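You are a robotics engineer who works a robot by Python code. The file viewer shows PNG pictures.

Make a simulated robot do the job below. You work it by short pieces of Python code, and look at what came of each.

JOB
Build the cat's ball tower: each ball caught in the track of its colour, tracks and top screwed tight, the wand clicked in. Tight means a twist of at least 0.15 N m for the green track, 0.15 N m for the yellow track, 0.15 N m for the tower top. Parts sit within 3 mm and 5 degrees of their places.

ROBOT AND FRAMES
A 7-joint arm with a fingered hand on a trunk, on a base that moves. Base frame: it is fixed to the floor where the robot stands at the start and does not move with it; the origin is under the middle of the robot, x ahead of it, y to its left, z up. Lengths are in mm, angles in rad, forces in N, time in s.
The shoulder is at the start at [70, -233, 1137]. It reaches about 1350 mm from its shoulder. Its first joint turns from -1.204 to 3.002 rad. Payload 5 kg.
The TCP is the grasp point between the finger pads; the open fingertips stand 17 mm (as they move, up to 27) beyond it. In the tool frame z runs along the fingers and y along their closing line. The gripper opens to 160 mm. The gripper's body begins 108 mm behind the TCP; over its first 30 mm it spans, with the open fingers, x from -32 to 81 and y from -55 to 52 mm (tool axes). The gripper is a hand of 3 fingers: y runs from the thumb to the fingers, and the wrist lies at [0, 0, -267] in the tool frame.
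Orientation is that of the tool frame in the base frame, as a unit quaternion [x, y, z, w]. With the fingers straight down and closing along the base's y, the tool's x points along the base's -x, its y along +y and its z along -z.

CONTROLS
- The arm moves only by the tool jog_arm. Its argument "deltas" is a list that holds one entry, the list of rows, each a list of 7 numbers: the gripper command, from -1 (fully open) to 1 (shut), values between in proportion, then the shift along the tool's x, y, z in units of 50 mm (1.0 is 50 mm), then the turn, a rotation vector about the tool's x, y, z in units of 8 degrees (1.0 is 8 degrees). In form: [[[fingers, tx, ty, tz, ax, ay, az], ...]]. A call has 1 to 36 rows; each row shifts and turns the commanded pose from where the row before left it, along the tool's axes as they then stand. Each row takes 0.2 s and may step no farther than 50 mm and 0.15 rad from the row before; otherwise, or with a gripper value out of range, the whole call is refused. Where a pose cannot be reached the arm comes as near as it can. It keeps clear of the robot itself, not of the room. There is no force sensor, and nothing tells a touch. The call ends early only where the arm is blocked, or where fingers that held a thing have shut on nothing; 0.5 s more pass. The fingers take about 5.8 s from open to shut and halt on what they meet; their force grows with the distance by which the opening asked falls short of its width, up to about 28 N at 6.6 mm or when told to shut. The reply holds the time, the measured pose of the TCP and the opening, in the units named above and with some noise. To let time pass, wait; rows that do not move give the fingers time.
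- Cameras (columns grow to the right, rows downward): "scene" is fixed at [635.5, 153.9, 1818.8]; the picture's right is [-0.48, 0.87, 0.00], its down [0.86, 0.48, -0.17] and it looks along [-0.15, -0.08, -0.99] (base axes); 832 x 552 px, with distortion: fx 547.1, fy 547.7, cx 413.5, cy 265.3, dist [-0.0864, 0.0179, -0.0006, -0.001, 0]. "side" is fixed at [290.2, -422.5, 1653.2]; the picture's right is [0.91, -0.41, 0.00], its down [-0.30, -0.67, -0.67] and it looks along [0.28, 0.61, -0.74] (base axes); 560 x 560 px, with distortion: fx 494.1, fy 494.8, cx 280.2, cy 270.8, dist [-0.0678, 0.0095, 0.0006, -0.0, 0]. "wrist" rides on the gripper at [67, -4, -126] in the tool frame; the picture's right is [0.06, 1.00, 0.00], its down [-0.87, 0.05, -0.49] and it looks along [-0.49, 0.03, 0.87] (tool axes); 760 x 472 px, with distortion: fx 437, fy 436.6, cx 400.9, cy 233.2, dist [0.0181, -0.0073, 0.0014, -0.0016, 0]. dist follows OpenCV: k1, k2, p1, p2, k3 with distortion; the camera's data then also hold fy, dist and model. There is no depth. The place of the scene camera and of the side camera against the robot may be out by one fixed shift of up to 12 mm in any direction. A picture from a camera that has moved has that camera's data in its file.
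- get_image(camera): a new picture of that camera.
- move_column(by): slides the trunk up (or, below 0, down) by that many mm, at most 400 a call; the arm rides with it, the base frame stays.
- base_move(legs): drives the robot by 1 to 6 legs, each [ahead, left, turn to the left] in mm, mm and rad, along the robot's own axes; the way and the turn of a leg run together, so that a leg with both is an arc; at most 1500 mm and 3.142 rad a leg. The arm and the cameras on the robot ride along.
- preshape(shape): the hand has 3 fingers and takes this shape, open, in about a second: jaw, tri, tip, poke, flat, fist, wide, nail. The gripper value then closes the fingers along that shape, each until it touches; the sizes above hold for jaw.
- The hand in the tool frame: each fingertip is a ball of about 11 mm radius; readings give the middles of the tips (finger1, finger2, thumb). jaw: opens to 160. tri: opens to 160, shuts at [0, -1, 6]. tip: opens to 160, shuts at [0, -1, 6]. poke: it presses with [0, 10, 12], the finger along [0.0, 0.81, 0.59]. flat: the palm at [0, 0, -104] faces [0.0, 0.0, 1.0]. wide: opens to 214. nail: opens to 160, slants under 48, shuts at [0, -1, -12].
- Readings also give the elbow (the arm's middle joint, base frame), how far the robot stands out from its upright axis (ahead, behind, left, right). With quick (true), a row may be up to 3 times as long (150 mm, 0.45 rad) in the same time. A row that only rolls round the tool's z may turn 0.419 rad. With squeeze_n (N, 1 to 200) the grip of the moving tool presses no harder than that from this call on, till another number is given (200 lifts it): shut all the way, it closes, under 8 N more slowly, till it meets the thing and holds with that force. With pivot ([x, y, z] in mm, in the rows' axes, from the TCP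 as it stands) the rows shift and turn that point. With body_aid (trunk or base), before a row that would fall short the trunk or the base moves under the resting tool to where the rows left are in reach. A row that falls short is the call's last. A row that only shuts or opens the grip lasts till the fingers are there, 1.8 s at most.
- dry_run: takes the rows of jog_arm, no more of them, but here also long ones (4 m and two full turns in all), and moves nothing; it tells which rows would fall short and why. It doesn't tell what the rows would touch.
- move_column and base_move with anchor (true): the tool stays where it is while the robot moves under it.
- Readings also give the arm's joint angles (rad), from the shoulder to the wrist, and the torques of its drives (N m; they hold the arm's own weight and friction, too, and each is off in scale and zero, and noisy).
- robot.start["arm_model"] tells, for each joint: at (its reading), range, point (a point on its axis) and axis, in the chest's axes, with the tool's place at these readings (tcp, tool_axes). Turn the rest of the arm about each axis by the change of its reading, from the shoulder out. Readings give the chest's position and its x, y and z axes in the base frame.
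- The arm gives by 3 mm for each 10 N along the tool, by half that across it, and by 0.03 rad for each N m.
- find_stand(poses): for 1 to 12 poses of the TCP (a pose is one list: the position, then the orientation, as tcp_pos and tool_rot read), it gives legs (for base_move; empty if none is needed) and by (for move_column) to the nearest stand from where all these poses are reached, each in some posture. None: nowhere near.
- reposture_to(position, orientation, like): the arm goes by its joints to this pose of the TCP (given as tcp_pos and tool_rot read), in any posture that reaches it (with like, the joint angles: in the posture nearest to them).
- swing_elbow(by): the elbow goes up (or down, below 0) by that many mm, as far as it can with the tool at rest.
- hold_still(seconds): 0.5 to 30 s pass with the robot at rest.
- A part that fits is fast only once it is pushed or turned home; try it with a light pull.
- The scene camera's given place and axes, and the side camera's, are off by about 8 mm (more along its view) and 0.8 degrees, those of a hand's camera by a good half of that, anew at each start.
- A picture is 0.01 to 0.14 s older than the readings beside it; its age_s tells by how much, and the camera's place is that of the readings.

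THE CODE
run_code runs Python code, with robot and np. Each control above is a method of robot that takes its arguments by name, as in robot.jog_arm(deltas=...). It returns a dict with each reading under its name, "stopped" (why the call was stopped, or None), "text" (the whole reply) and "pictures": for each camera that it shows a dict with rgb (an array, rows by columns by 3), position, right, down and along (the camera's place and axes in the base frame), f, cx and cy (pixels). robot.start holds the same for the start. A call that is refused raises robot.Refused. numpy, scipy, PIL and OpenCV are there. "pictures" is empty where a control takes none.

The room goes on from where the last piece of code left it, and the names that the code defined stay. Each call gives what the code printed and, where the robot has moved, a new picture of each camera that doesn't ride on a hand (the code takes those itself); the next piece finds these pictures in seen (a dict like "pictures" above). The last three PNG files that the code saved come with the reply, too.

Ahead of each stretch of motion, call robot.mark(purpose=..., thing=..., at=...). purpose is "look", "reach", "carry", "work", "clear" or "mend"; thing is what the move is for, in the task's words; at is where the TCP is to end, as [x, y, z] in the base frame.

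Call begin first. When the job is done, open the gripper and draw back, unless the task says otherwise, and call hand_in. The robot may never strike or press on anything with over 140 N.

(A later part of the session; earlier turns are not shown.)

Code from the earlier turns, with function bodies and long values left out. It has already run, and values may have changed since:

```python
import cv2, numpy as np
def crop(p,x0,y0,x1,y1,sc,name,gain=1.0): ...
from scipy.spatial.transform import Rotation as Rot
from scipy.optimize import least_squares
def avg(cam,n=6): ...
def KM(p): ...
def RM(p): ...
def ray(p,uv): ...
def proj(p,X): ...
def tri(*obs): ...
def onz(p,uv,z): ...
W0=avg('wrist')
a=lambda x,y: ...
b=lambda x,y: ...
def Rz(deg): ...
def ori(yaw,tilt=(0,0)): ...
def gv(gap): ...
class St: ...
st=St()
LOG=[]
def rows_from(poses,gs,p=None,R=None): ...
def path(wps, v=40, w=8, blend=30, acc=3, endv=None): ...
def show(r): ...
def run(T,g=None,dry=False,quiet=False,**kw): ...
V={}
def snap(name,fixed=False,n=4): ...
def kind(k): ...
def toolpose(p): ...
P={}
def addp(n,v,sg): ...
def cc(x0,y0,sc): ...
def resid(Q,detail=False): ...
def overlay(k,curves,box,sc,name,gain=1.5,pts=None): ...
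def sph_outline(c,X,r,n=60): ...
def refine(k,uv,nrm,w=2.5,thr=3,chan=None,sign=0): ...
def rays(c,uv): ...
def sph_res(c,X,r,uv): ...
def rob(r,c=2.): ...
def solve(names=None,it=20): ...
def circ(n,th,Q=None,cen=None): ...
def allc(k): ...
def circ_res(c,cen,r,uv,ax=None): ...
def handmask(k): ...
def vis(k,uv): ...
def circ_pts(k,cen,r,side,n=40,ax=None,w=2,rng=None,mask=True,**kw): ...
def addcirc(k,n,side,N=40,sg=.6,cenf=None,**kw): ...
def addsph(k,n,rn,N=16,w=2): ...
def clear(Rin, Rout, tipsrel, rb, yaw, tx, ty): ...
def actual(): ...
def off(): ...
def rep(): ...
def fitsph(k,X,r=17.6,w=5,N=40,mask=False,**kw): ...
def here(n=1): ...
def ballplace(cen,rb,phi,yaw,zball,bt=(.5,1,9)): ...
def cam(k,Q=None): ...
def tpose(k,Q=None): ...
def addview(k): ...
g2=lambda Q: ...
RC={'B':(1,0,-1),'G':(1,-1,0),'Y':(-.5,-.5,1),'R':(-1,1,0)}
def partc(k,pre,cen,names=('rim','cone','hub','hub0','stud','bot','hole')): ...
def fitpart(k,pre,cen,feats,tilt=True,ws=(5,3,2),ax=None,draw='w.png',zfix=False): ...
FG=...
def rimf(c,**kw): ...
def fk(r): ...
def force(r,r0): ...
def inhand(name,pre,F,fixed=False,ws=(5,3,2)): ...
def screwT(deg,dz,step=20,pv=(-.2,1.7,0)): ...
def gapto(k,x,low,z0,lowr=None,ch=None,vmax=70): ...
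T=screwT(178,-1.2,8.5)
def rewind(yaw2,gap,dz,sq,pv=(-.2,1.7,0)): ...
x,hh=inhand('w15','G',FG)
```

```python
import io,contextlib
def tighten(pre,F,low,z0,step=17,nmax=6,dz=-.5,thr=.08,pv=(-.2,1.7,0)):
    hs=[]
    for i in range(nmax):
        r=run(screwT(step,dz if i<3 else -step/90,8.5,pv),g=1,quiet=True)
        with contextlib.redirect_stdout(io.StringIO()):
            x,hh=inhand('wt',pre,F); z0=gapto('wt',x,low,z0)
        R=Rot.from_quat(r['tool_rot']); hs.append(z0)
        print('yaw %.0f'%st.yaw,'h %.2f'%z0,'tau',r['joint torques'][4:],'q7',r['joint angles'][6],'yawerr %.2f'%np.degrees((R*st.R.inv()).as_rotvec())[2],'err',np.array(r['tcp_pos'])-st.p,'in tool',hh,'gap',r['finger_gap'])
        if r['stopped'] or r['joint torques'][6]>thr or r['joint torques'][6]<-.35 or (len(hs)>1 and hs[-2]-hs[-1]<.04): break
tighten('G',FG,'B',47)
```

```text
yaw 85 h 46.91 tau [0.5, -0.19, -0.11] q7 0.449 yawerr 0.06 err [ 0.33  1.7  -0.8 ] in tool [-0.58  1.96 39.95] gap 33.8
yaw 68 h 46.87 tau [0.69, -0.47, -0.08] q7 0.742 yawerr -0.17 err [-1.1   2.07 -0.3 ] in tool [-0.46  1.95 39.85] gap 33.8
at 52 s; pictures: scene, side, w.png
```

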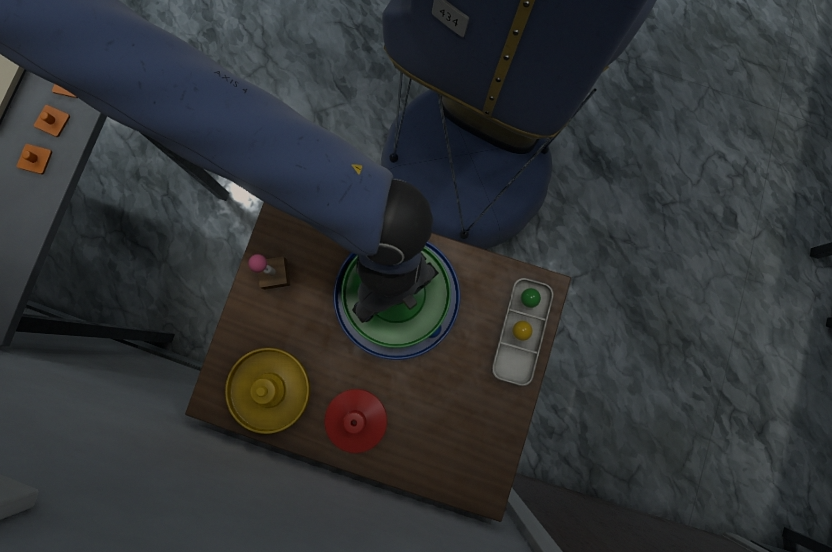

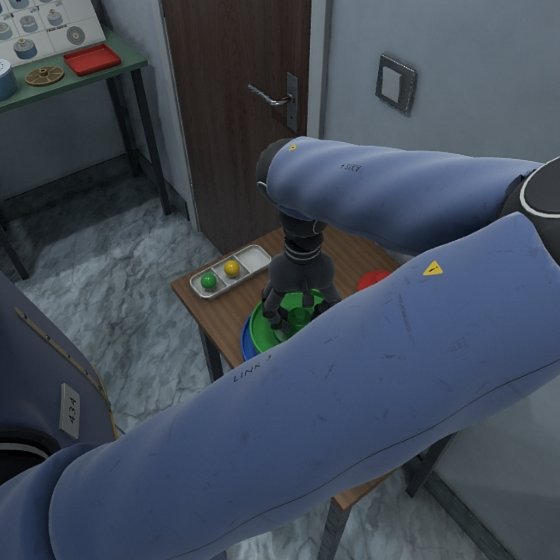

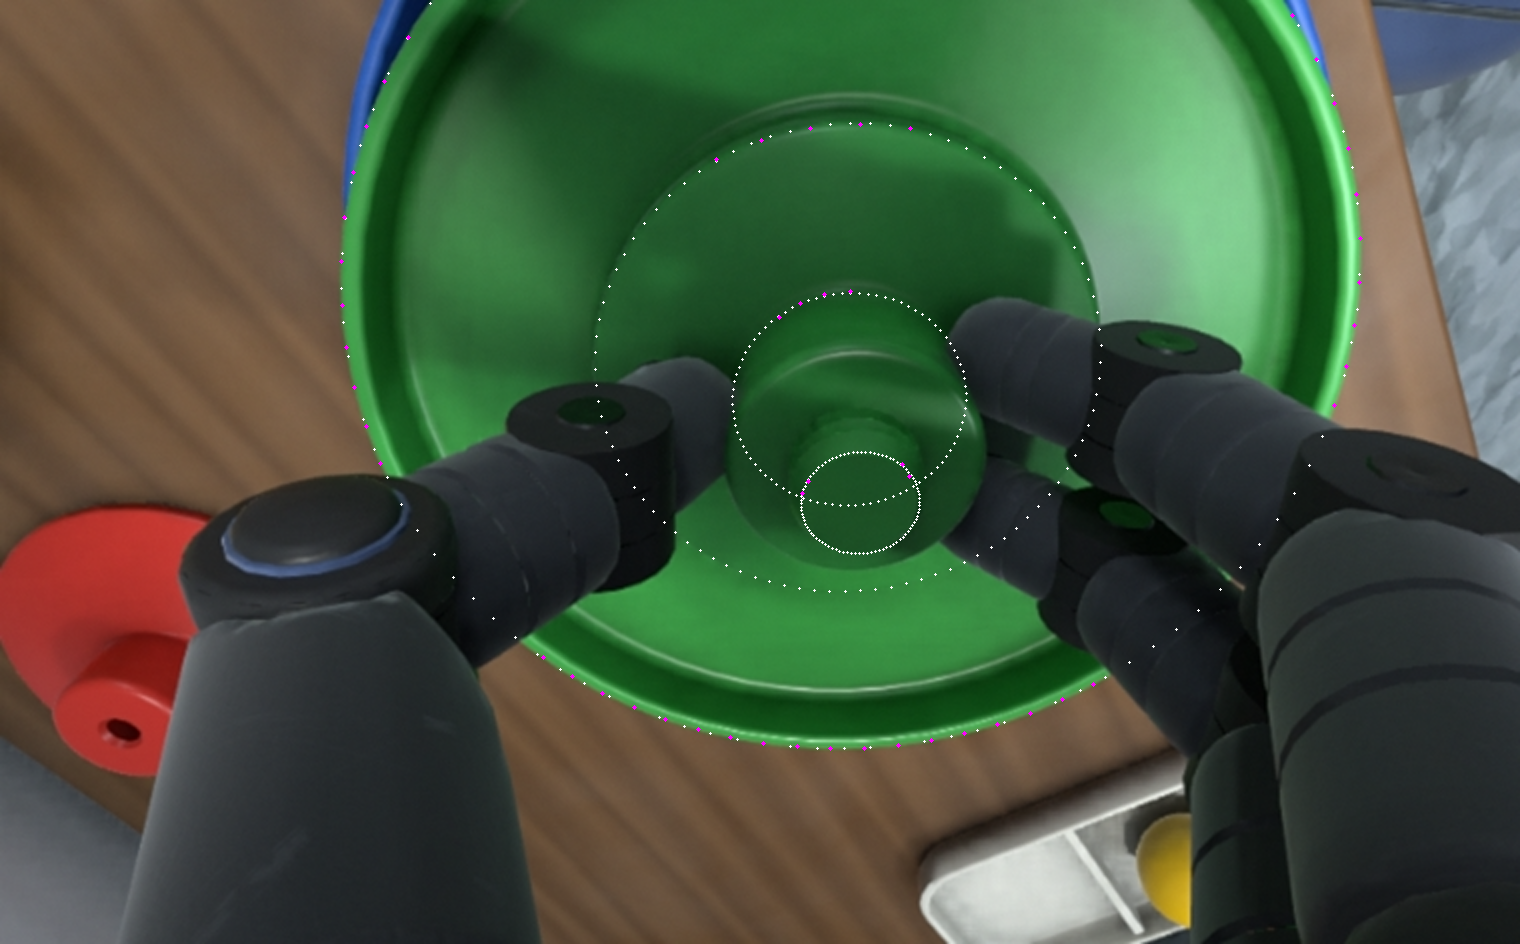

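```python
def ballpatch():
    return robot.get_image(camera='scene')['pictures']['scene']['rgb'][300:365,400:465]
def tighten(pre,F,low,z0,step=17,nmax=6,dz=-.3,thr=.04,pv=(-.2,1.7,0),gk={}):
    ps=[ballpatch()]
    for i in range(nmax):
        r=run(screwT(step,dz,8.5,pv),g=1,quiet=True)
        try:
            with contextlib.redirect_stdout(io.StringIO()):
                x,hh=inhand('wt',pre,F); z0=gapto('wt',x,low,z0,**gk)
        except Exception as e: hh=None
        R=Rot.from_quat(r['tool_rot']); ps.append(ballpatch())
        print('yaw %.0f'%st.yaw,'h %.2f'%z0,'tau',r['joint torques'][4:],'q7',r['joint angles'][6],'yawerr %.2f'%np.degrees((R*st.R.inv()).as_rotvec())[2],'err',np.array(r['tcp_pos'])-st.p,'in tool',hh,'gap',r['finger_gap'])
        if r['stopped'] or r['joint torques'][6]>thr or r['joint torques'][6]<-.3: break
    im=np.hstack(ps); crop(im,0,0,im.shape[1],65,4,'b.png',2)
tighten('G',FG,'B',46.8,nmax=3)
```

```text
yaw 51 h 46.57 tau [0.47, -0.24, 0.01] q7 1.026 yawerr 0.18 err [-1.09  2.07 -0.1 ] in tool [-0.4   1.7  39.95] gap 34.0
yaw 34 h 46.55 tau [0.47, -0.44, 0.08] q7 1.316 yawerr 0.55 err [-0.88  0.97  0.4 ] in tool [-1.01  1.84 39.67] gap 34.0
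at 53 s; pictures: scene, side, w.png, b.png
```

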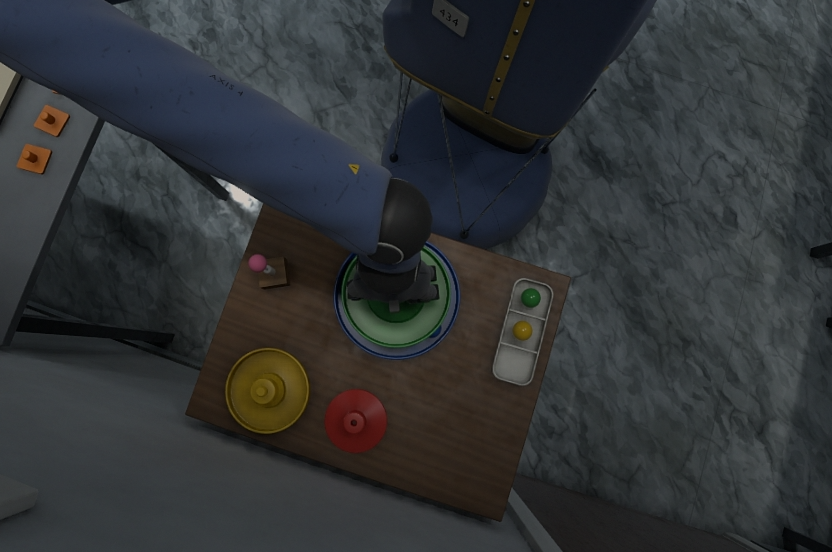

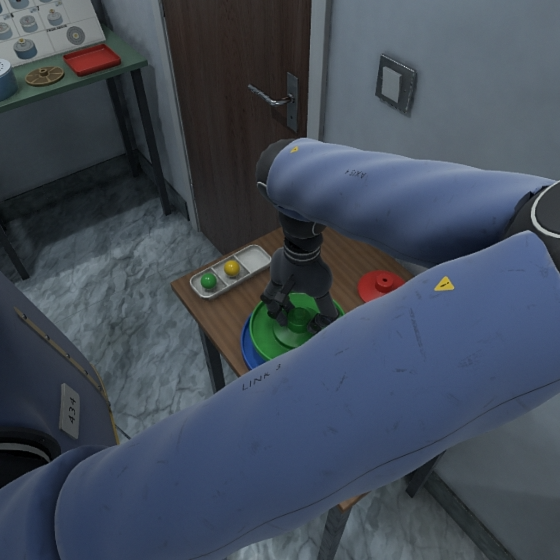

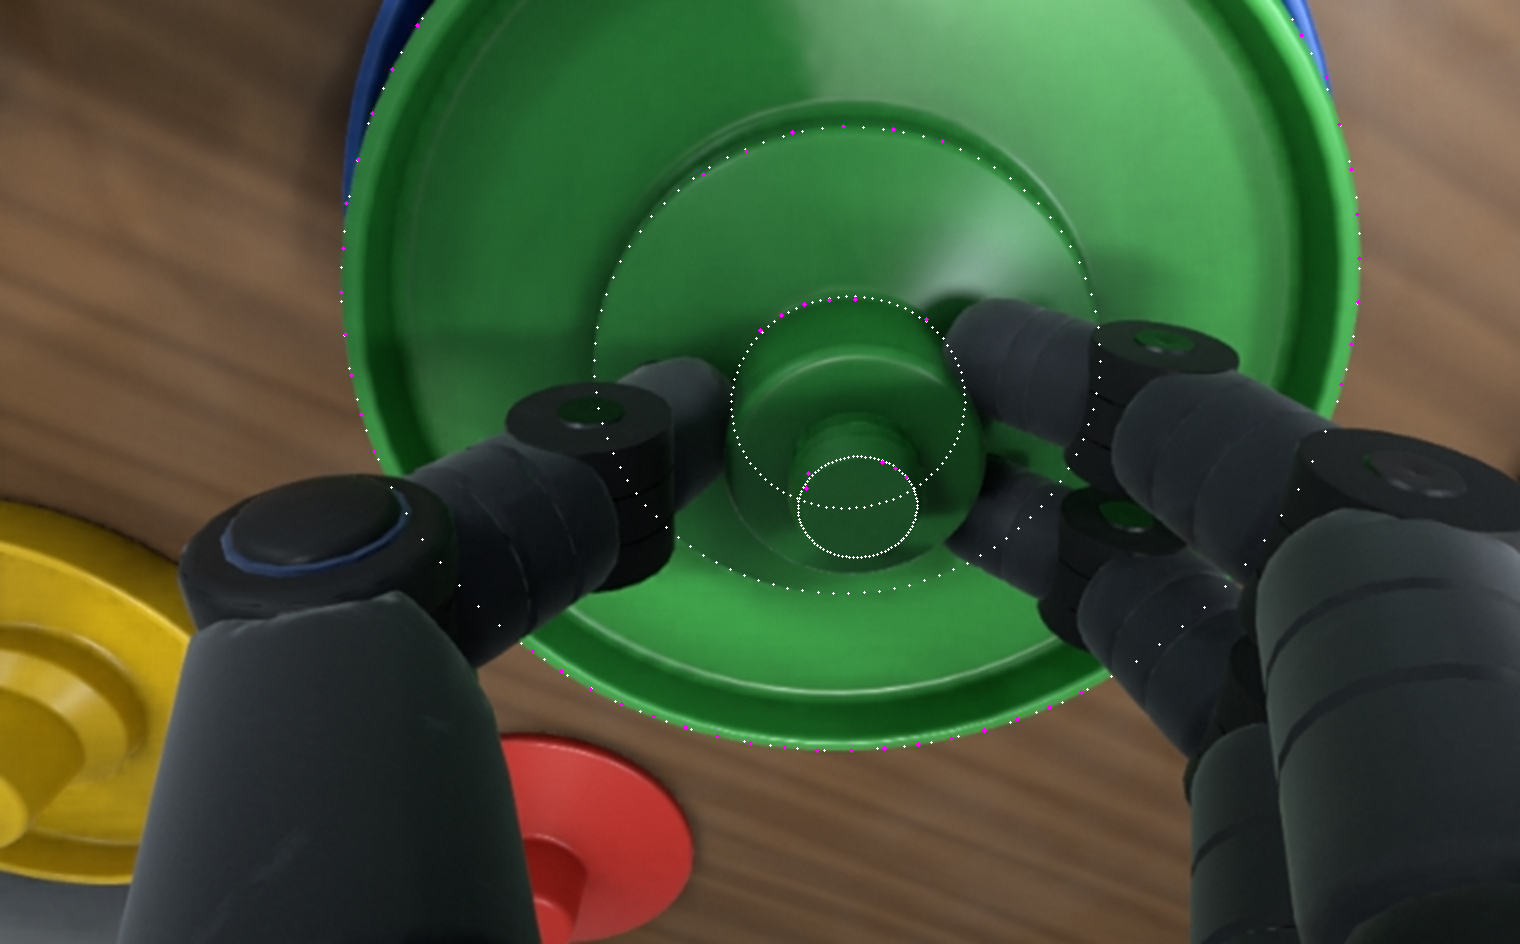

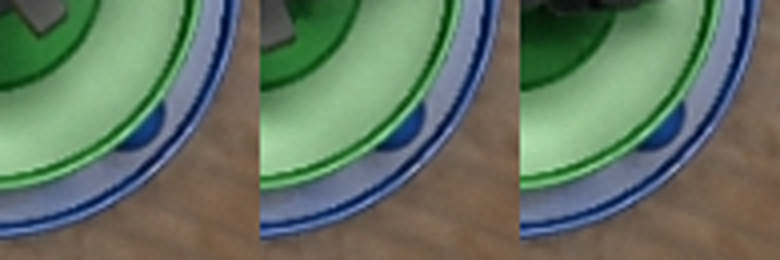

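```python
tighten('G',FG,'B',46.5,step=10,nmax=1); show(st.last)
print([round(r['joint torques'][6],2) for _,r in LOG])
```

```text
yaw 24 h 46.97 tau [-0.02, -1.31, 0.19] q7 1.491 yawerr 0.60 err [-1.9   1.68  1.5 ] in tool [-0.9   1.38 39.84] gap 34.0
t 54.1 pos [546.7, 68.7, 885.5] err [-1.9   1.68  1.5 ] roterr [-0.25  0.06  0.6 ] yaw 24.0 gap 34.0 stop None
   q [2.131, 0.222, -1.934, 2.162, -1.087, 0.325, 1.491] tau [47.89, 5.49, 11.41, -11.95, -0.02, -1.31, 0.19]
   tips [[15.2, 25.9, 6.3], [-15.1, 28.6, 6.5], [-0.5, -28.9, 4.9]] elbow [548.7, -325.6, 1417.1] chest [4.4, -2.8, 1136.3]
[-0.12, -0.1, -0.09, -0.08, -0.14, -0.22, -0.12, -0.11, -0.13, -0.09, -0.13, -0.12, -0.08, -0.19, -0.13, -0.13, -0.22, -0.11, -0.08, 0.01, 0.08, 0.19]
at 54 s; pictures: scene, side, w.png, b.png
```

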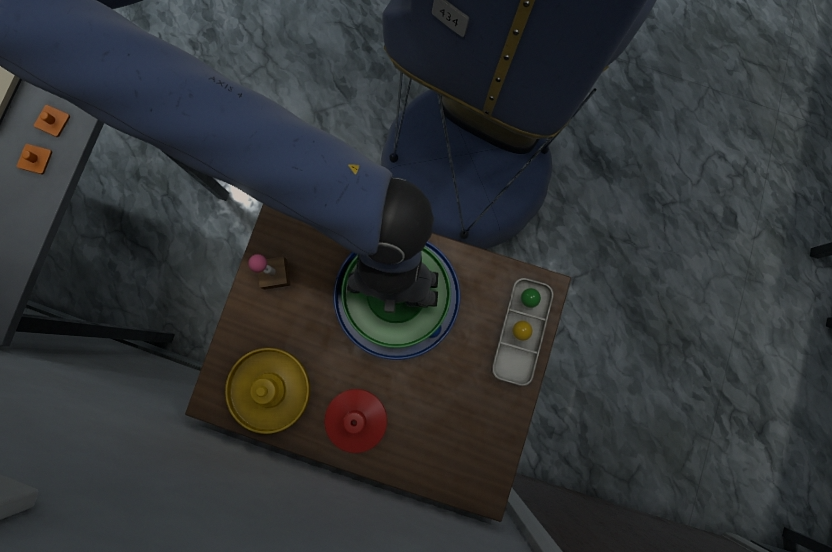

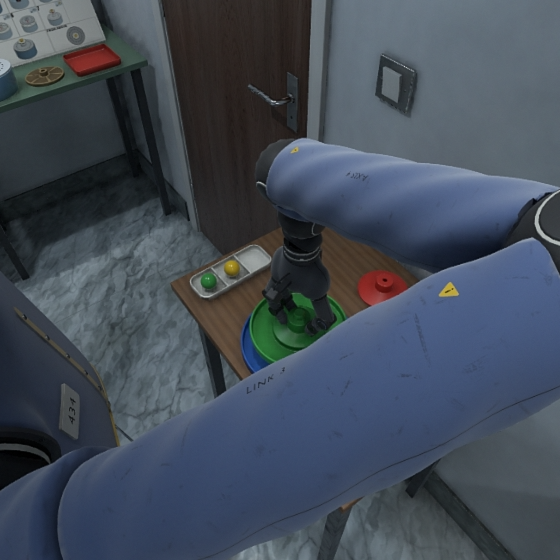

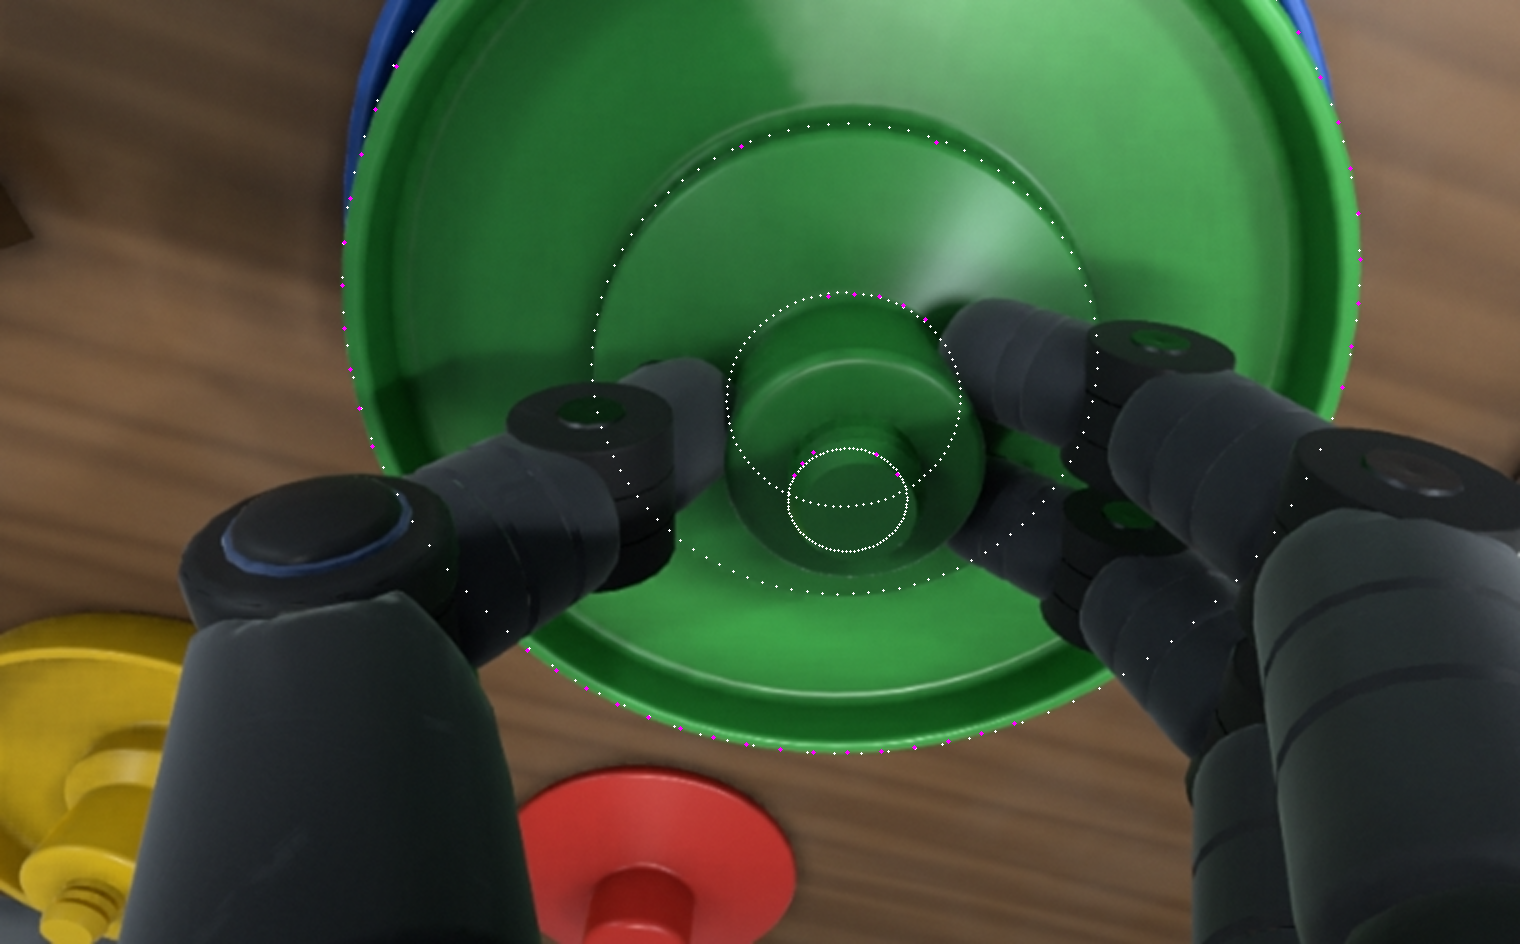

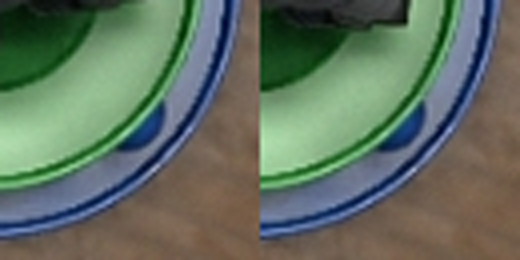

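```python
def findball(n,name='sb'):
    k=name+'_scene'; V[k]=avg('scene',4); c=cam(k); X=P[n].copy(); X[2]=822.2
    for w in(4,3,2):
        uv=sph_outline(c,X,17.65,24); e=refine(k,uv,uv-uv.mean(0),w=w)
        s_=least_squares(lambda x:sph_res(c,np.r_[x,822.2],17.65,e),X[:2],loss='soft_l1',f_scale=.5); X[:2]=s_.x
    print(n,X,len(e),np.sqrt((s_.fun**2).mean())); return X
Xg=findball('gball')
robot.mark(purpose='clear',thing='green track',at=[548.,71.,945.])
run([np.r_[st.p+[0,0,2],st.yaw,0,0]]*2,g=gv(58))
tg=Xg+ori(14).apply([0,-2,0]); tg[2]=832.8; o=np.array([0,1.5,-.8])
robot.mark(purpose='reach',thing='green ball',at=list(map(float,tg)))
T=path([np.r_[st.p[:2],948,24],np.r_[(tg-o)[:2],935,14],np.r_[(tg-o)[:2],875,14]],v=32,blend=22,acc=2); print(T[:6])
run(T,g=[gv(58)]*4+[gv(42)]*(len(T)-4)); rep()
snap('w16'); addview('w16'); X=fitsph('w16',Xg)
```

```text
gball [433.24 285.8  822.2 ] 24 0.09921019346906396
t 54.9 pos [547.7, 71.3, 885.9] err [-0.9   4.28 -0.1 ] roterr [-0.31 -0.18 -0.1 ] yaw 24.0 gap 42.1 stop None
   q [2.133, 0.222, -1.93, 2.162, -1.089, 0.326, 1.501] tau [46.89, 3.97, 11.33, -9.08, -0.39, -0.24, -0.12]
   tips [[15.3, 30.9, 6.0], [-15.6, 33.2, 5.8], [-0.1, -34.0, 5.1]] elbow [546.2, -321.5, 1420.4] chest [4.8, -2.4, 1136.3]
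[[548.6   67.02 896.6   24.     0.     0.  ]
 [548.6   67.02 917.8   24.     0.     0.  ]
 [543.63  76.35 945.34  23.57   0.     0.  ]
 [528.76 104.22 945.75  22.27   0.     0.  ]
 [513.81 132.23 944.06  20.97   0.     0.  ]
 [498.87 160.25 942.37  19.67   0.     0.  ]]
t 58.7 pos [433.2, 284.3, 872.4] err [-0.53  1.94 -2.6 ] roterr [-0.17 -0.48  0.14] yaw 14.0 gap 42.2 stop None
   q [2.108, -0.185, -1.775, 2.002, -1.075, 0.346, 1.976] tau [41.83, 16.72, 12.41, -9.02, -0.28, -0.22, -0.12]
   tips [[15.3, 30.9, 6.0], [-14.9, 32.1, 6.0], [-0.6, -32.5, 5.2]] elbow [542.8, -93.5, 1409.6] chest [4.5, -0.6, 1135.8]
actual [434.44 285.29 873.53] off [ 0.71  2.93 -1.47] roterr [-0.1  -0.42  0.19]
sphere [432.8  284.21 823.89] in tool [ 2.18 -0.47 49.63] 39 0.5848319507134695
at 59 s; pictures: scene, side, w.png
```

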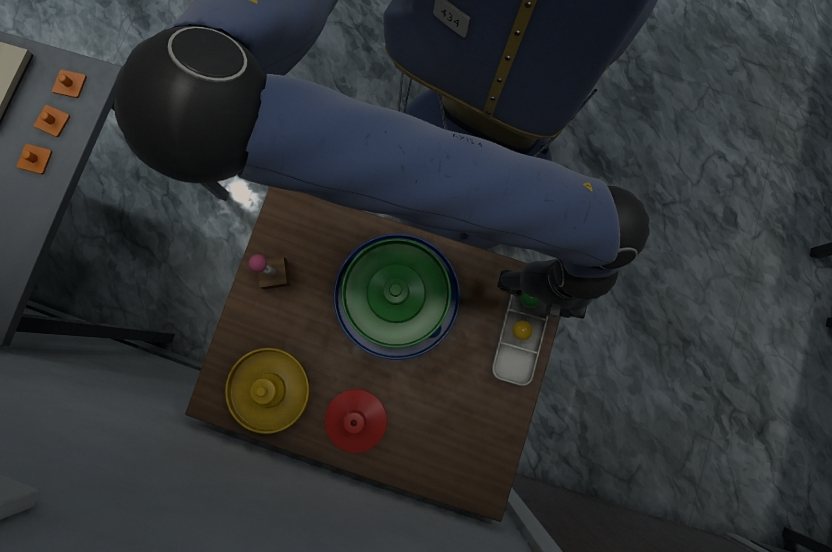

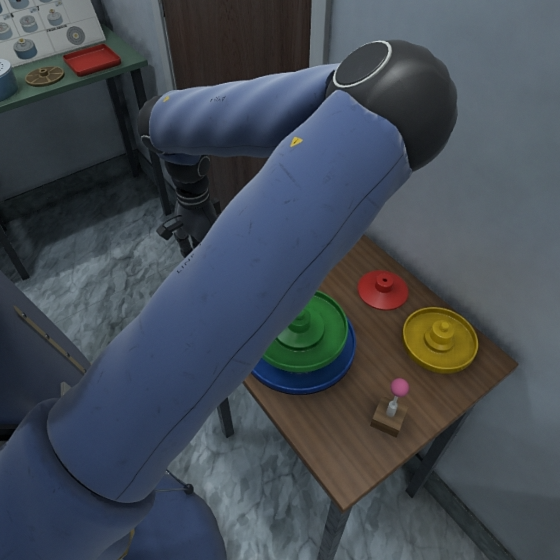

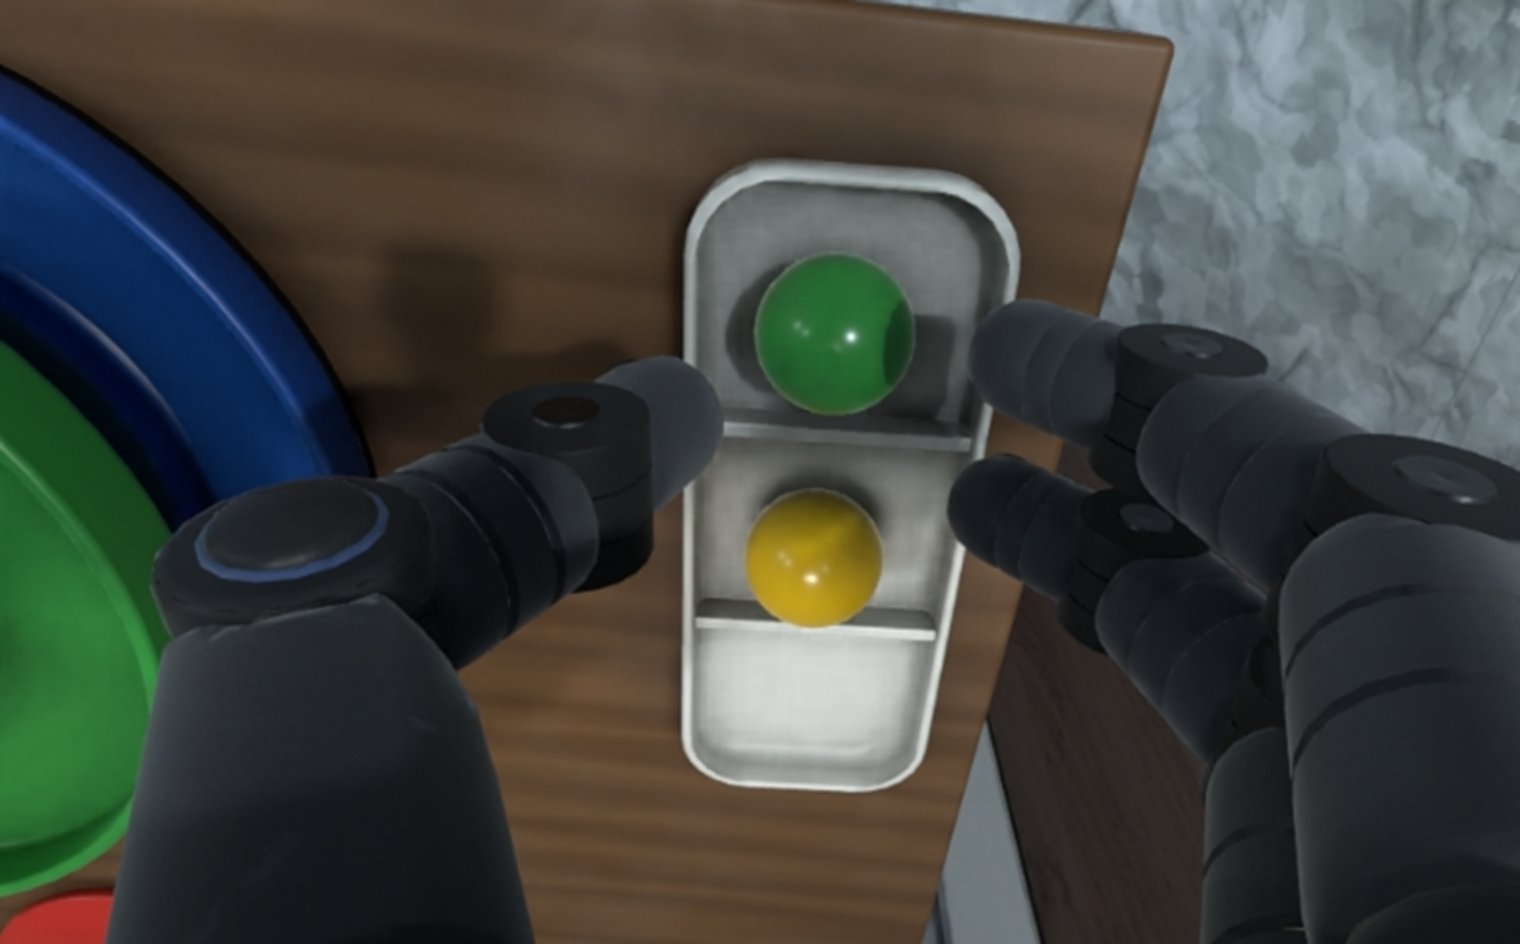

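```python
t,R=tpose('w16'); c=cam('w16'); d=X-c['position']; Xb=c['position']+d*(822.2-c['position'][2])/d[2]
dl=Xb-R@np.array([0,1.5,10.5])-t; print(Xb,dl)
run(path([np.r_[st.p+dl*[1,1,.4],14],np.r_[st.p+dl,14]],v=18,acc=2),g=gv(38)); rep()
snap('w17'); addview('w17'); X=fitsph('w17',Xb); t,R=tpose('w17'); e=R.T@(X-t); print(e)
if abs(e[0])<3 and abs(e[1]-1.5)<3 and e[2]<12:
    run(here(),g=1,squeeze_n=10); snap('w18'); fitsph('w18',Xb,chan=(1,-1,0),sign=1)
```

```text
[433.41 284.47 822.2 ] [ -0.12  -1.76 -40.26]
t 60.1 pos [434.1, 284.7, 832.1] err [ 0.49  4.1  -2.64] roterr [-0.19 -0.37  0.01] yaw 14.0 gap 37.4 stop None
   q [2.056, -0.206, -1.819, 2.002, -1.065, 0.283, 1.976] tau [43.69, 15.53, 12.55, -7.46, -0.25, -0.21, -0.1]
   tips [[13.6, 28.8, 6.7], [-14.7, 29.9, 7.2], [0.7, -31.4, 4.8]] elbow [554.6, -81.8, 1381.4] chest [4.6, -0.5, 1135.8]
actual [434.77 282.92 833.54] off [ 1.16  2.32 -1.2 ] roterr [-0.21 -0.37  0.08]
sphere [431.95 284.18 825.77] in tool [2.48 1.95 7.74] 40 0.6898761149993828
[2.36 1.   7.03]
t 61.6 pos [434.1, 284.5, 832.3] err [ 0.49  3.9  -2.44] roterr [-0.07 -0.36  0.02] yaw 14.0 gap 26.1 stop None
   q [2.056, -0.206, -1.819, 2.002, -1.065, 0.281, 1.976] tau [42.8, 14.54, 12.29, -7.95, -0.24, -0.15, -0.13]
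   tips [[15.4, 22.7, 5.8], [-14.9, 22.6, 6.6], [0.1, -25.7, 5.4]] elbow [554.6, -81.8, 1381.4] chest [4.5, -0.5, 1135.8]
sphere [437.   284.31 819.27] in tool [-2.36  1.08 14.45] 17 0.9841270434616647
at 64 s; pictures: scene, side, w.png
```

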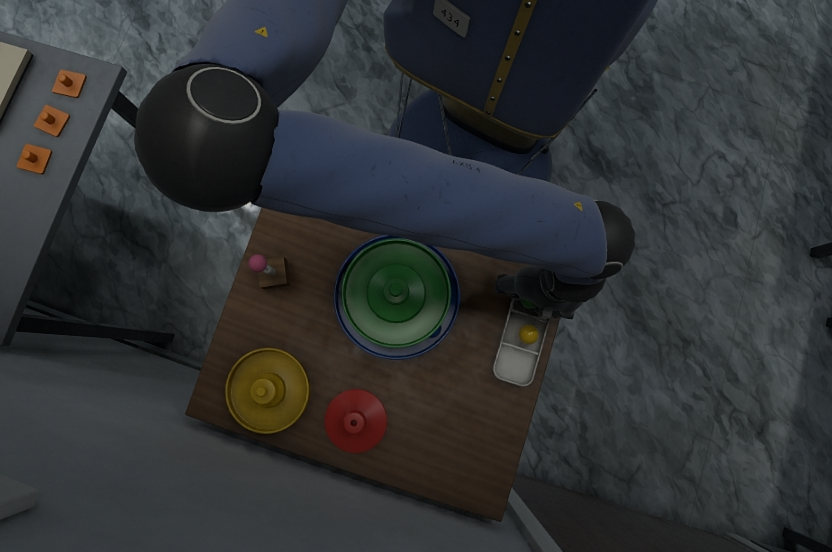

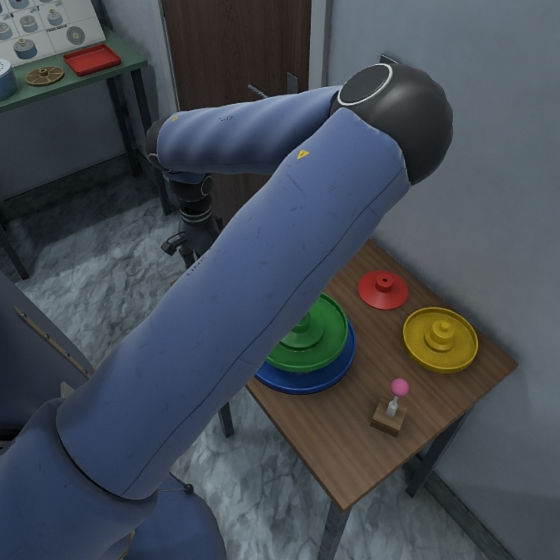

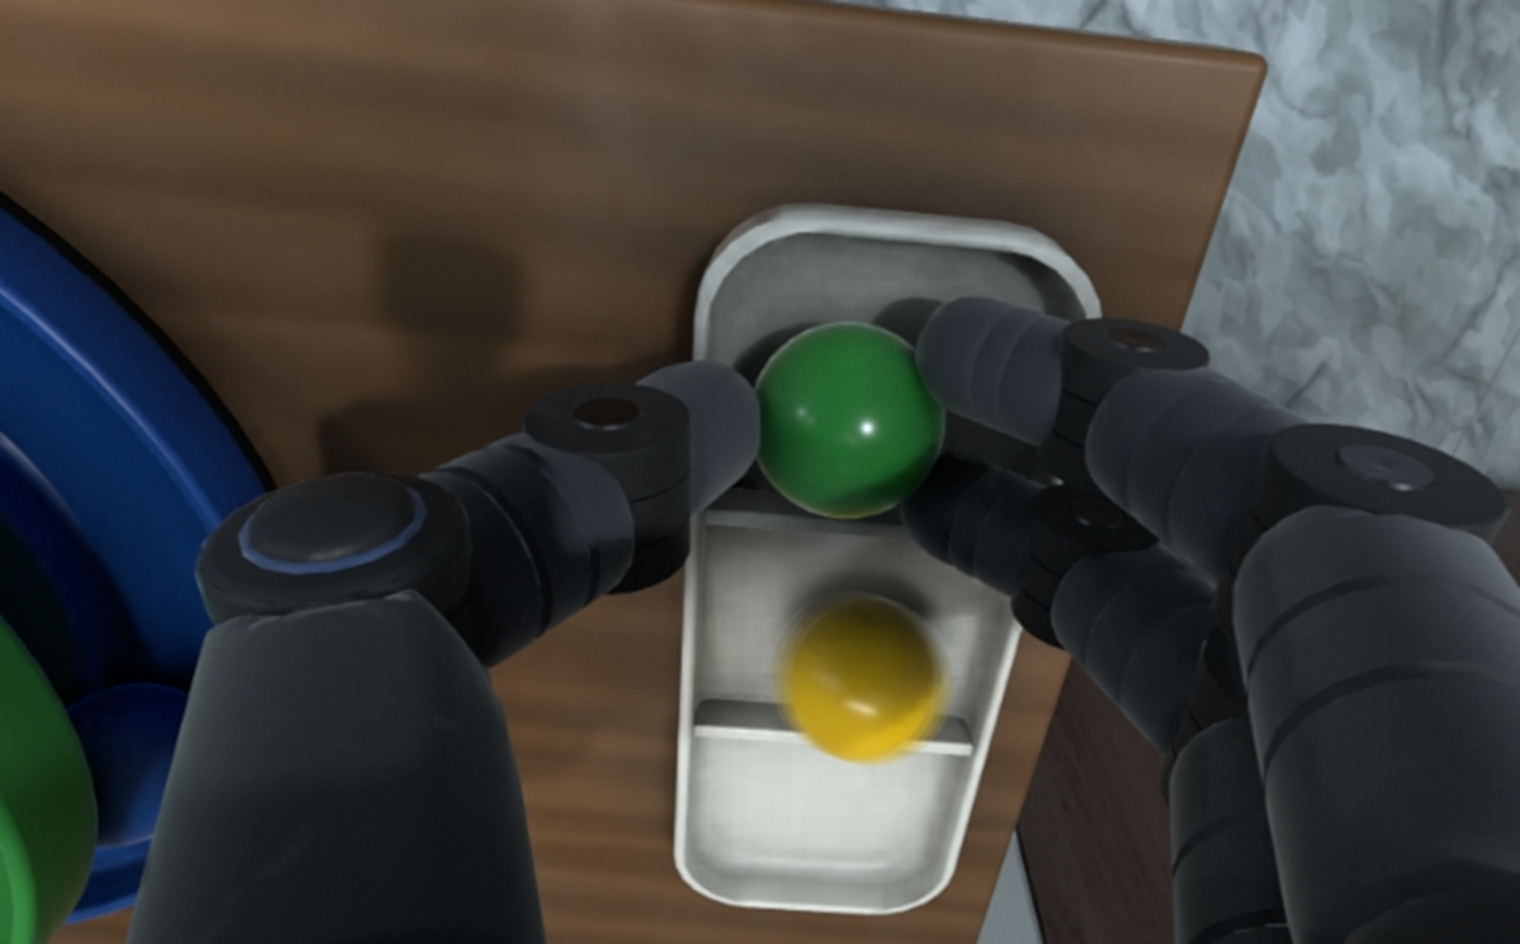

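```python
tro=np.array([[15,28,-2],[-15,28,-2],[0,-31,-3]])
for Rin,Rout in((50,95),(30,75)):
  for ty in(0,-8,-15,-22):
    print(Rin,ty,[float(round(clear(Rin,Rout,tro,Rin+19.5,yw_,0,ty),1)) for yw_ in(-20,-10,-5,0,5,10,15,20,30)])
Xy=findball('yball')
```

```text
50 0 [28.5, 28.5, 28.5, 28.3, 27.7, 26.6, 25.5, 27.1, 28.4]
50 -8 [25.2, 25.8, 26.1, 26.2, 25.8, 25.1, 26.6, 27.5, 29.2]
50 -15 [22.4, 23.5, 24.0, 24.3, 24.1, 27.3, 29.2, 30.3, 32.4]
50 -22 [19.8, 21.3, 21.9, 22.3, 25.6, 29.3, 31.6, 33.0, 35.4]
30 0 [28.4, 28.5, 28.5, 28.5, 28.2, 27.6, 26.8, 27.8, 51.6]
30 -8 [25.2, 25.8, 26.1, 26.4, 26.4, 26.0, 25.5, 27.8, 55.4]
30 -15 [22.4, 23.5, 24.1, 24.6, 24.8, 24.7, 27.6, 30.5, 58.4]
30 -22 [19.8, 21.3, 22.1, 22.8, 23.2, 25.6, 29.8, 32.8, 61.0]
yball [491.12 299.38 822.2 ] 9 0.5791958080088881
at 68 s; pictures: none, as the robot has not moved
```

```python
def ballplace2(cen,rb,phi,rel,lean,zball,bt=(.3,1.2,9.5)):
    ph=np.radians(phi); tl=lean*np.array([-np.sin(ph),np.cos(ph)])
    return np.r_[np.r_[cen+rb*np.array([np.cos(ph),np.sin(ph)]),zball]-ori(phi+rel,tl).apply(bt),phi+rel,tl]
B=np.array([547.7,71.2]); o=np.array([0,3.,-1.8,0,0,0])
tg=ballplace2(B,70,108,-6,-15,844.9+26.5); print(tg)
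T=path([np.r_[st.p[:2],890,18,0,0],np.r_[(tg-o)[:2],922,tg[3]-4,tg[4:]],tg-o],v=25,blend=25)
r=run(T,dry=True)
if 'every row' in r['text']:
    robot.mark(purpose='carry',thing='green ball',at=list(map(float,tg[:3])))
    run(T,g=1); rep(); snap('w19'); addview('w19'); t,R=tpose('w19'); X=t+R@[.3,1.2,9.5]; print(X,np.linalg.norm(X[:2]-B))
    overlay('w19',partc('w19','G',np.r_[B,844.9])+[sph_outline(cam('w19'),X,17.7)],(0,0,760,472),2,'w.png')
```

```text
[527.94 135.97 880.62 102.    14.27   4.64]
17 every row is in reach
fingertips at the last pose, as now bent (base frame): [[509.0, 118.0, 872.0], [502.0, 146.0, 881.0], [553.0, 142.0, 878.0]]
t 72.9 pos [528.1, 135.1, 882.2] err [ 0.16  2.13 -0.22] roterr [-0.27 -0.28 -0.16] yaw 102.0 gap 26.6 stop None
   q [2.131, 0.255, -1.983, 2.175, -0.791, 0.286, 0.187] tau [46.34, 5.06, 11.4, -8.52, 0.49, -0.17, -0.06]
   tips [[14.8, 21.2, 6.5], [-14.9, 22.6, 6.6], [0.0, -25.8, 3.8]] elbow [544.4, -339.6, 1417.9] chest [4.1, -1.7, 1136.3]
actual [528.74 136.99 880.83] off [ 0.8   4.02 -1.59] roterr [-0.17 -0.49 -0.04]
[526.63 137.82 872.28] 69.87463645788992
at 73 s; pictures: scene, side, w.png
```

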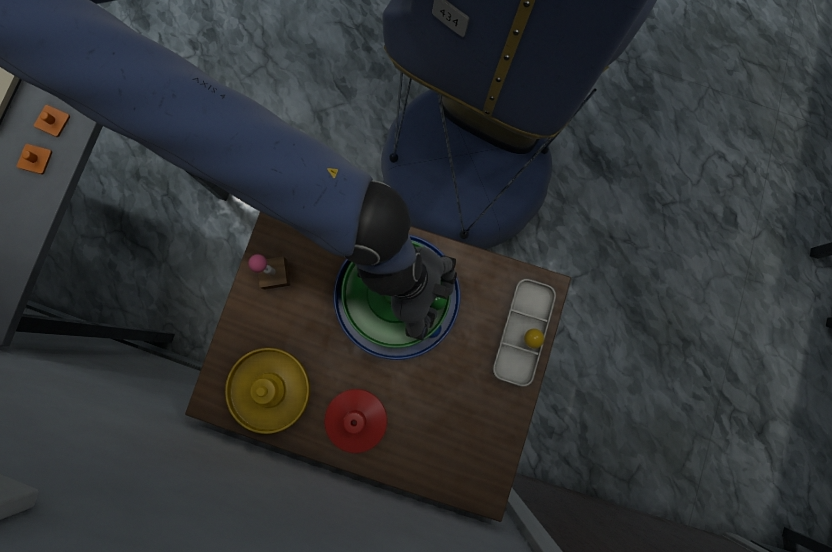

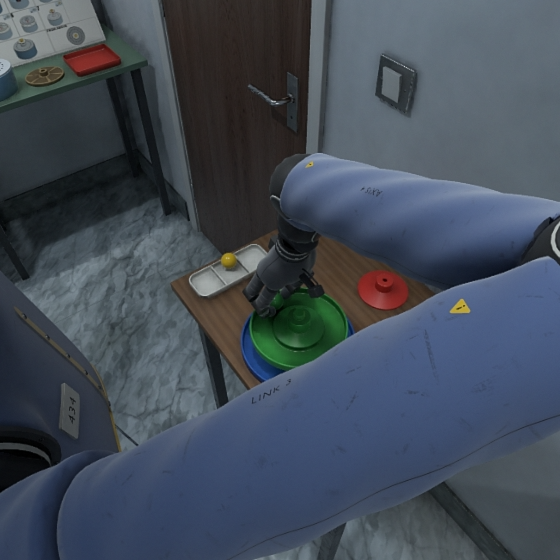

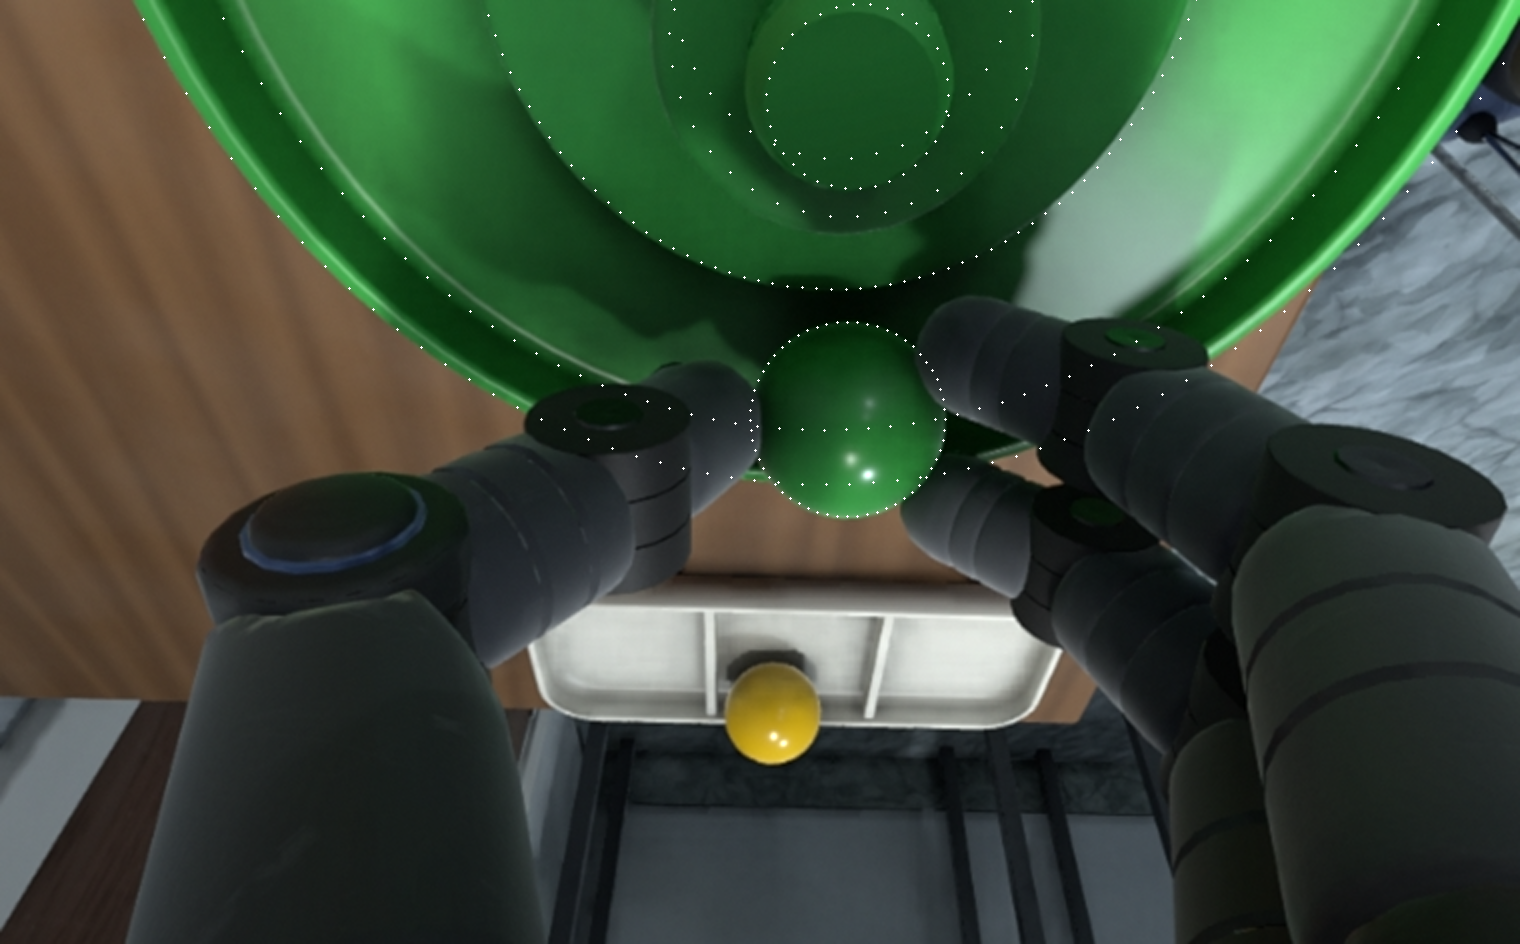

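```python
e0=P['c4'][:2]; ed=P['c2'][:2]-e0; ed/=np.linalg.norm(ed); en=np.array([ed[1],-ed[0]])
for u in((310,158),(380,150),(450,141)):
    X=onz(cam('w0'),u,0); print(X,(X[:2]-e0)@en)
wd=(X[:2]-e0)@en
for u in((397,83),(378,55),(415,113)):
    o_,d=ray(cam('D0'),u); tt=(wd-(o_[:2]-e0)@en)/(d[:2]@en); print('switch',o_+tt*d)
for n in('G','Y','Rd'): print(n,wd-(P[n]-e0)@en)
crop(W0,180,100,520,220,4,'a.png',2)
```

```text
[1013.45 -538.01    0.  ] 12.202273944299641
[ 977.26 -335.4     0.  ] 16.849773573620585
[ 938.88 -136.43    0.  ] 18.636087037205094
switch [ 853.22  287.57 1190.15]
switch [ 841.68  344.68 1223.13]
switch [ 864.31  232.7  1153.24]
G 132.144256463534
Y 108.846346349248
Rd 106.47906448000055
at 73 s; pictures: a.png
```

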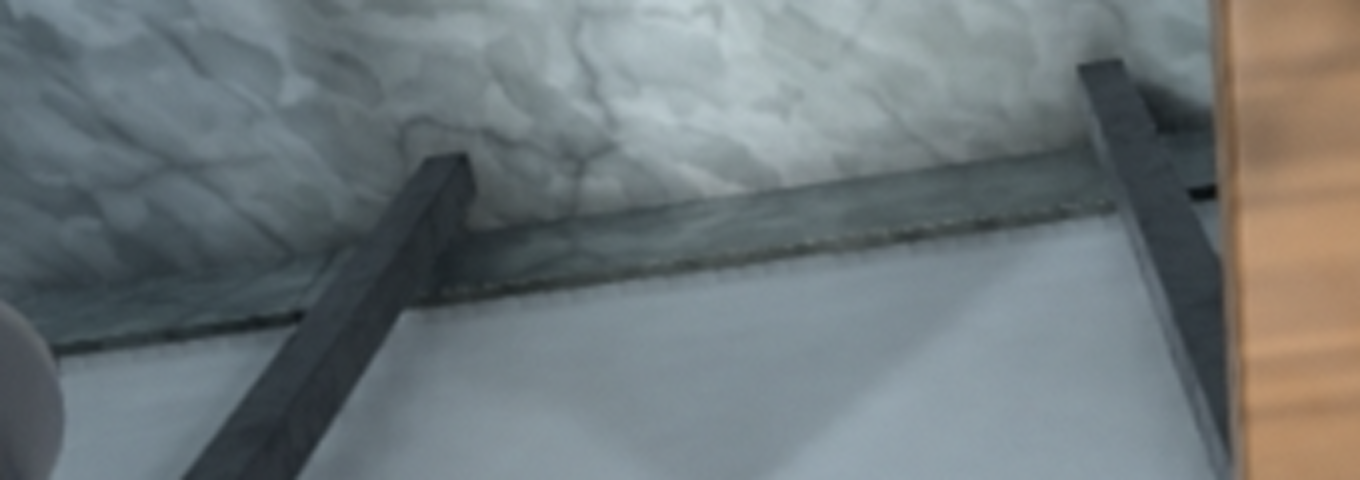

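```python
robot.mark(purpose='clear',thing='green ball',at=[float(st.p[0]),float(st.p[1]),945.])
run(here(),g=gv(36))
yw=224; o=np.array([.3,2.,-1.]); tg=np.r_[P['Y'],840.8]-ori(yw).apply([0,1.7,0])
T=path([np.r_[st.p[:2],912,st.yaw,st.tilt*.7],np.r_[st.p[:2]+[15,-5],950,120,0,0],np.r_[(tg-o)[:2]+[-8,5],930,yw-6,0,0],np.r_[(tg-o)[:2],893,yw,0,0]],v=28,w=8.3,blend=22,acc=2)
r=run(T,dry=True)
if 'every row' in r['text']:
    robot.mark(purpose='reach',thing='yellow track',at=list(map(float,tg)))
    run(T,g=[gv(36)]*3+[gv(60)]*(len(T)-3)); rep(); snap('w20'); addview('w20')
    P['Ystud'][:]=7.3,58.9; P['Yrim'][:]=75.05,18.95; P['Ycone'][:]=29.6,15.4
    FY=[('rim','far',72,dict(chan=RC['Y'],sign=1,thr=2)),('cone','near',36,dict(sign=-1,thr=1.5)),('hub0','near',30,dict(sign=1,thr=1.5)),('stud','near',24,dict(sign=-1,thr=2))]
    x=fitpart('w20','Y',np.r_[P['Y'],P['zt']],FY[:1],tilt=False)
```

```text
t 73.9 pos [528.4, 133.8, 881.5] err [ 0.46  0.83 -0.92] roterr [-0.27 -0.28 -0.16] yaw 102.0 gap 35.5 stop None
   q [2.131, 0.255, -1.983, 2.175, -0.791, 0.286, 0.185] tau [47.55, 3.48, 12.07, -8.47, 0.58, -0.19, -0.1]
   tips [[15.6, 28.9, 7.0], [-15.3, 28.2, 6.0], [0.1, -30.2, 4.3]] elbow [546.7, -343.4, 1415.9] chest [4.3, -1.8, 1136.3]
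19 every row is in reach
fingertips at the last pose, as now bent (base frame): [[838.0, -54.0, 887.0], [816.0, -75.0, 888.0], [787.0, -23.0, 889.0]]
t 78.8 pos [808.3, -44.7, 894.9] err [0.19 2.21 1.9 ] roterr [-0.11 -0.04 -0.06] yaw 224.0 gap 59.3 stop None
   q [2.182, 0.251, -2.283, 1.677, -0.977, 0.525, -2.538] tau [57.1, 0.38, 10.62, -12.95, -0.37, -0.14, -0.11]
   tips [[14.5, 39.7, 6.5], [-14.8, 39.9, 5.2], [-0.7, -42.2, 5.0]] elbow [533.3, -345.8, 1430.9] chest [5.2, -2.7, 1137.3]
actual [807.8  -42.64 894.58] off [-0.32  4.27  1.58] roterr [-0.09 -0.13  0.09]
w20 Y bottom [808.8  -45.82 798.63] tilt deg [-0.  0.] in tool [-1.01  1.82 96.12] n [44] rms 0.18
at 79 s; pictures: scene, side, w.png
```

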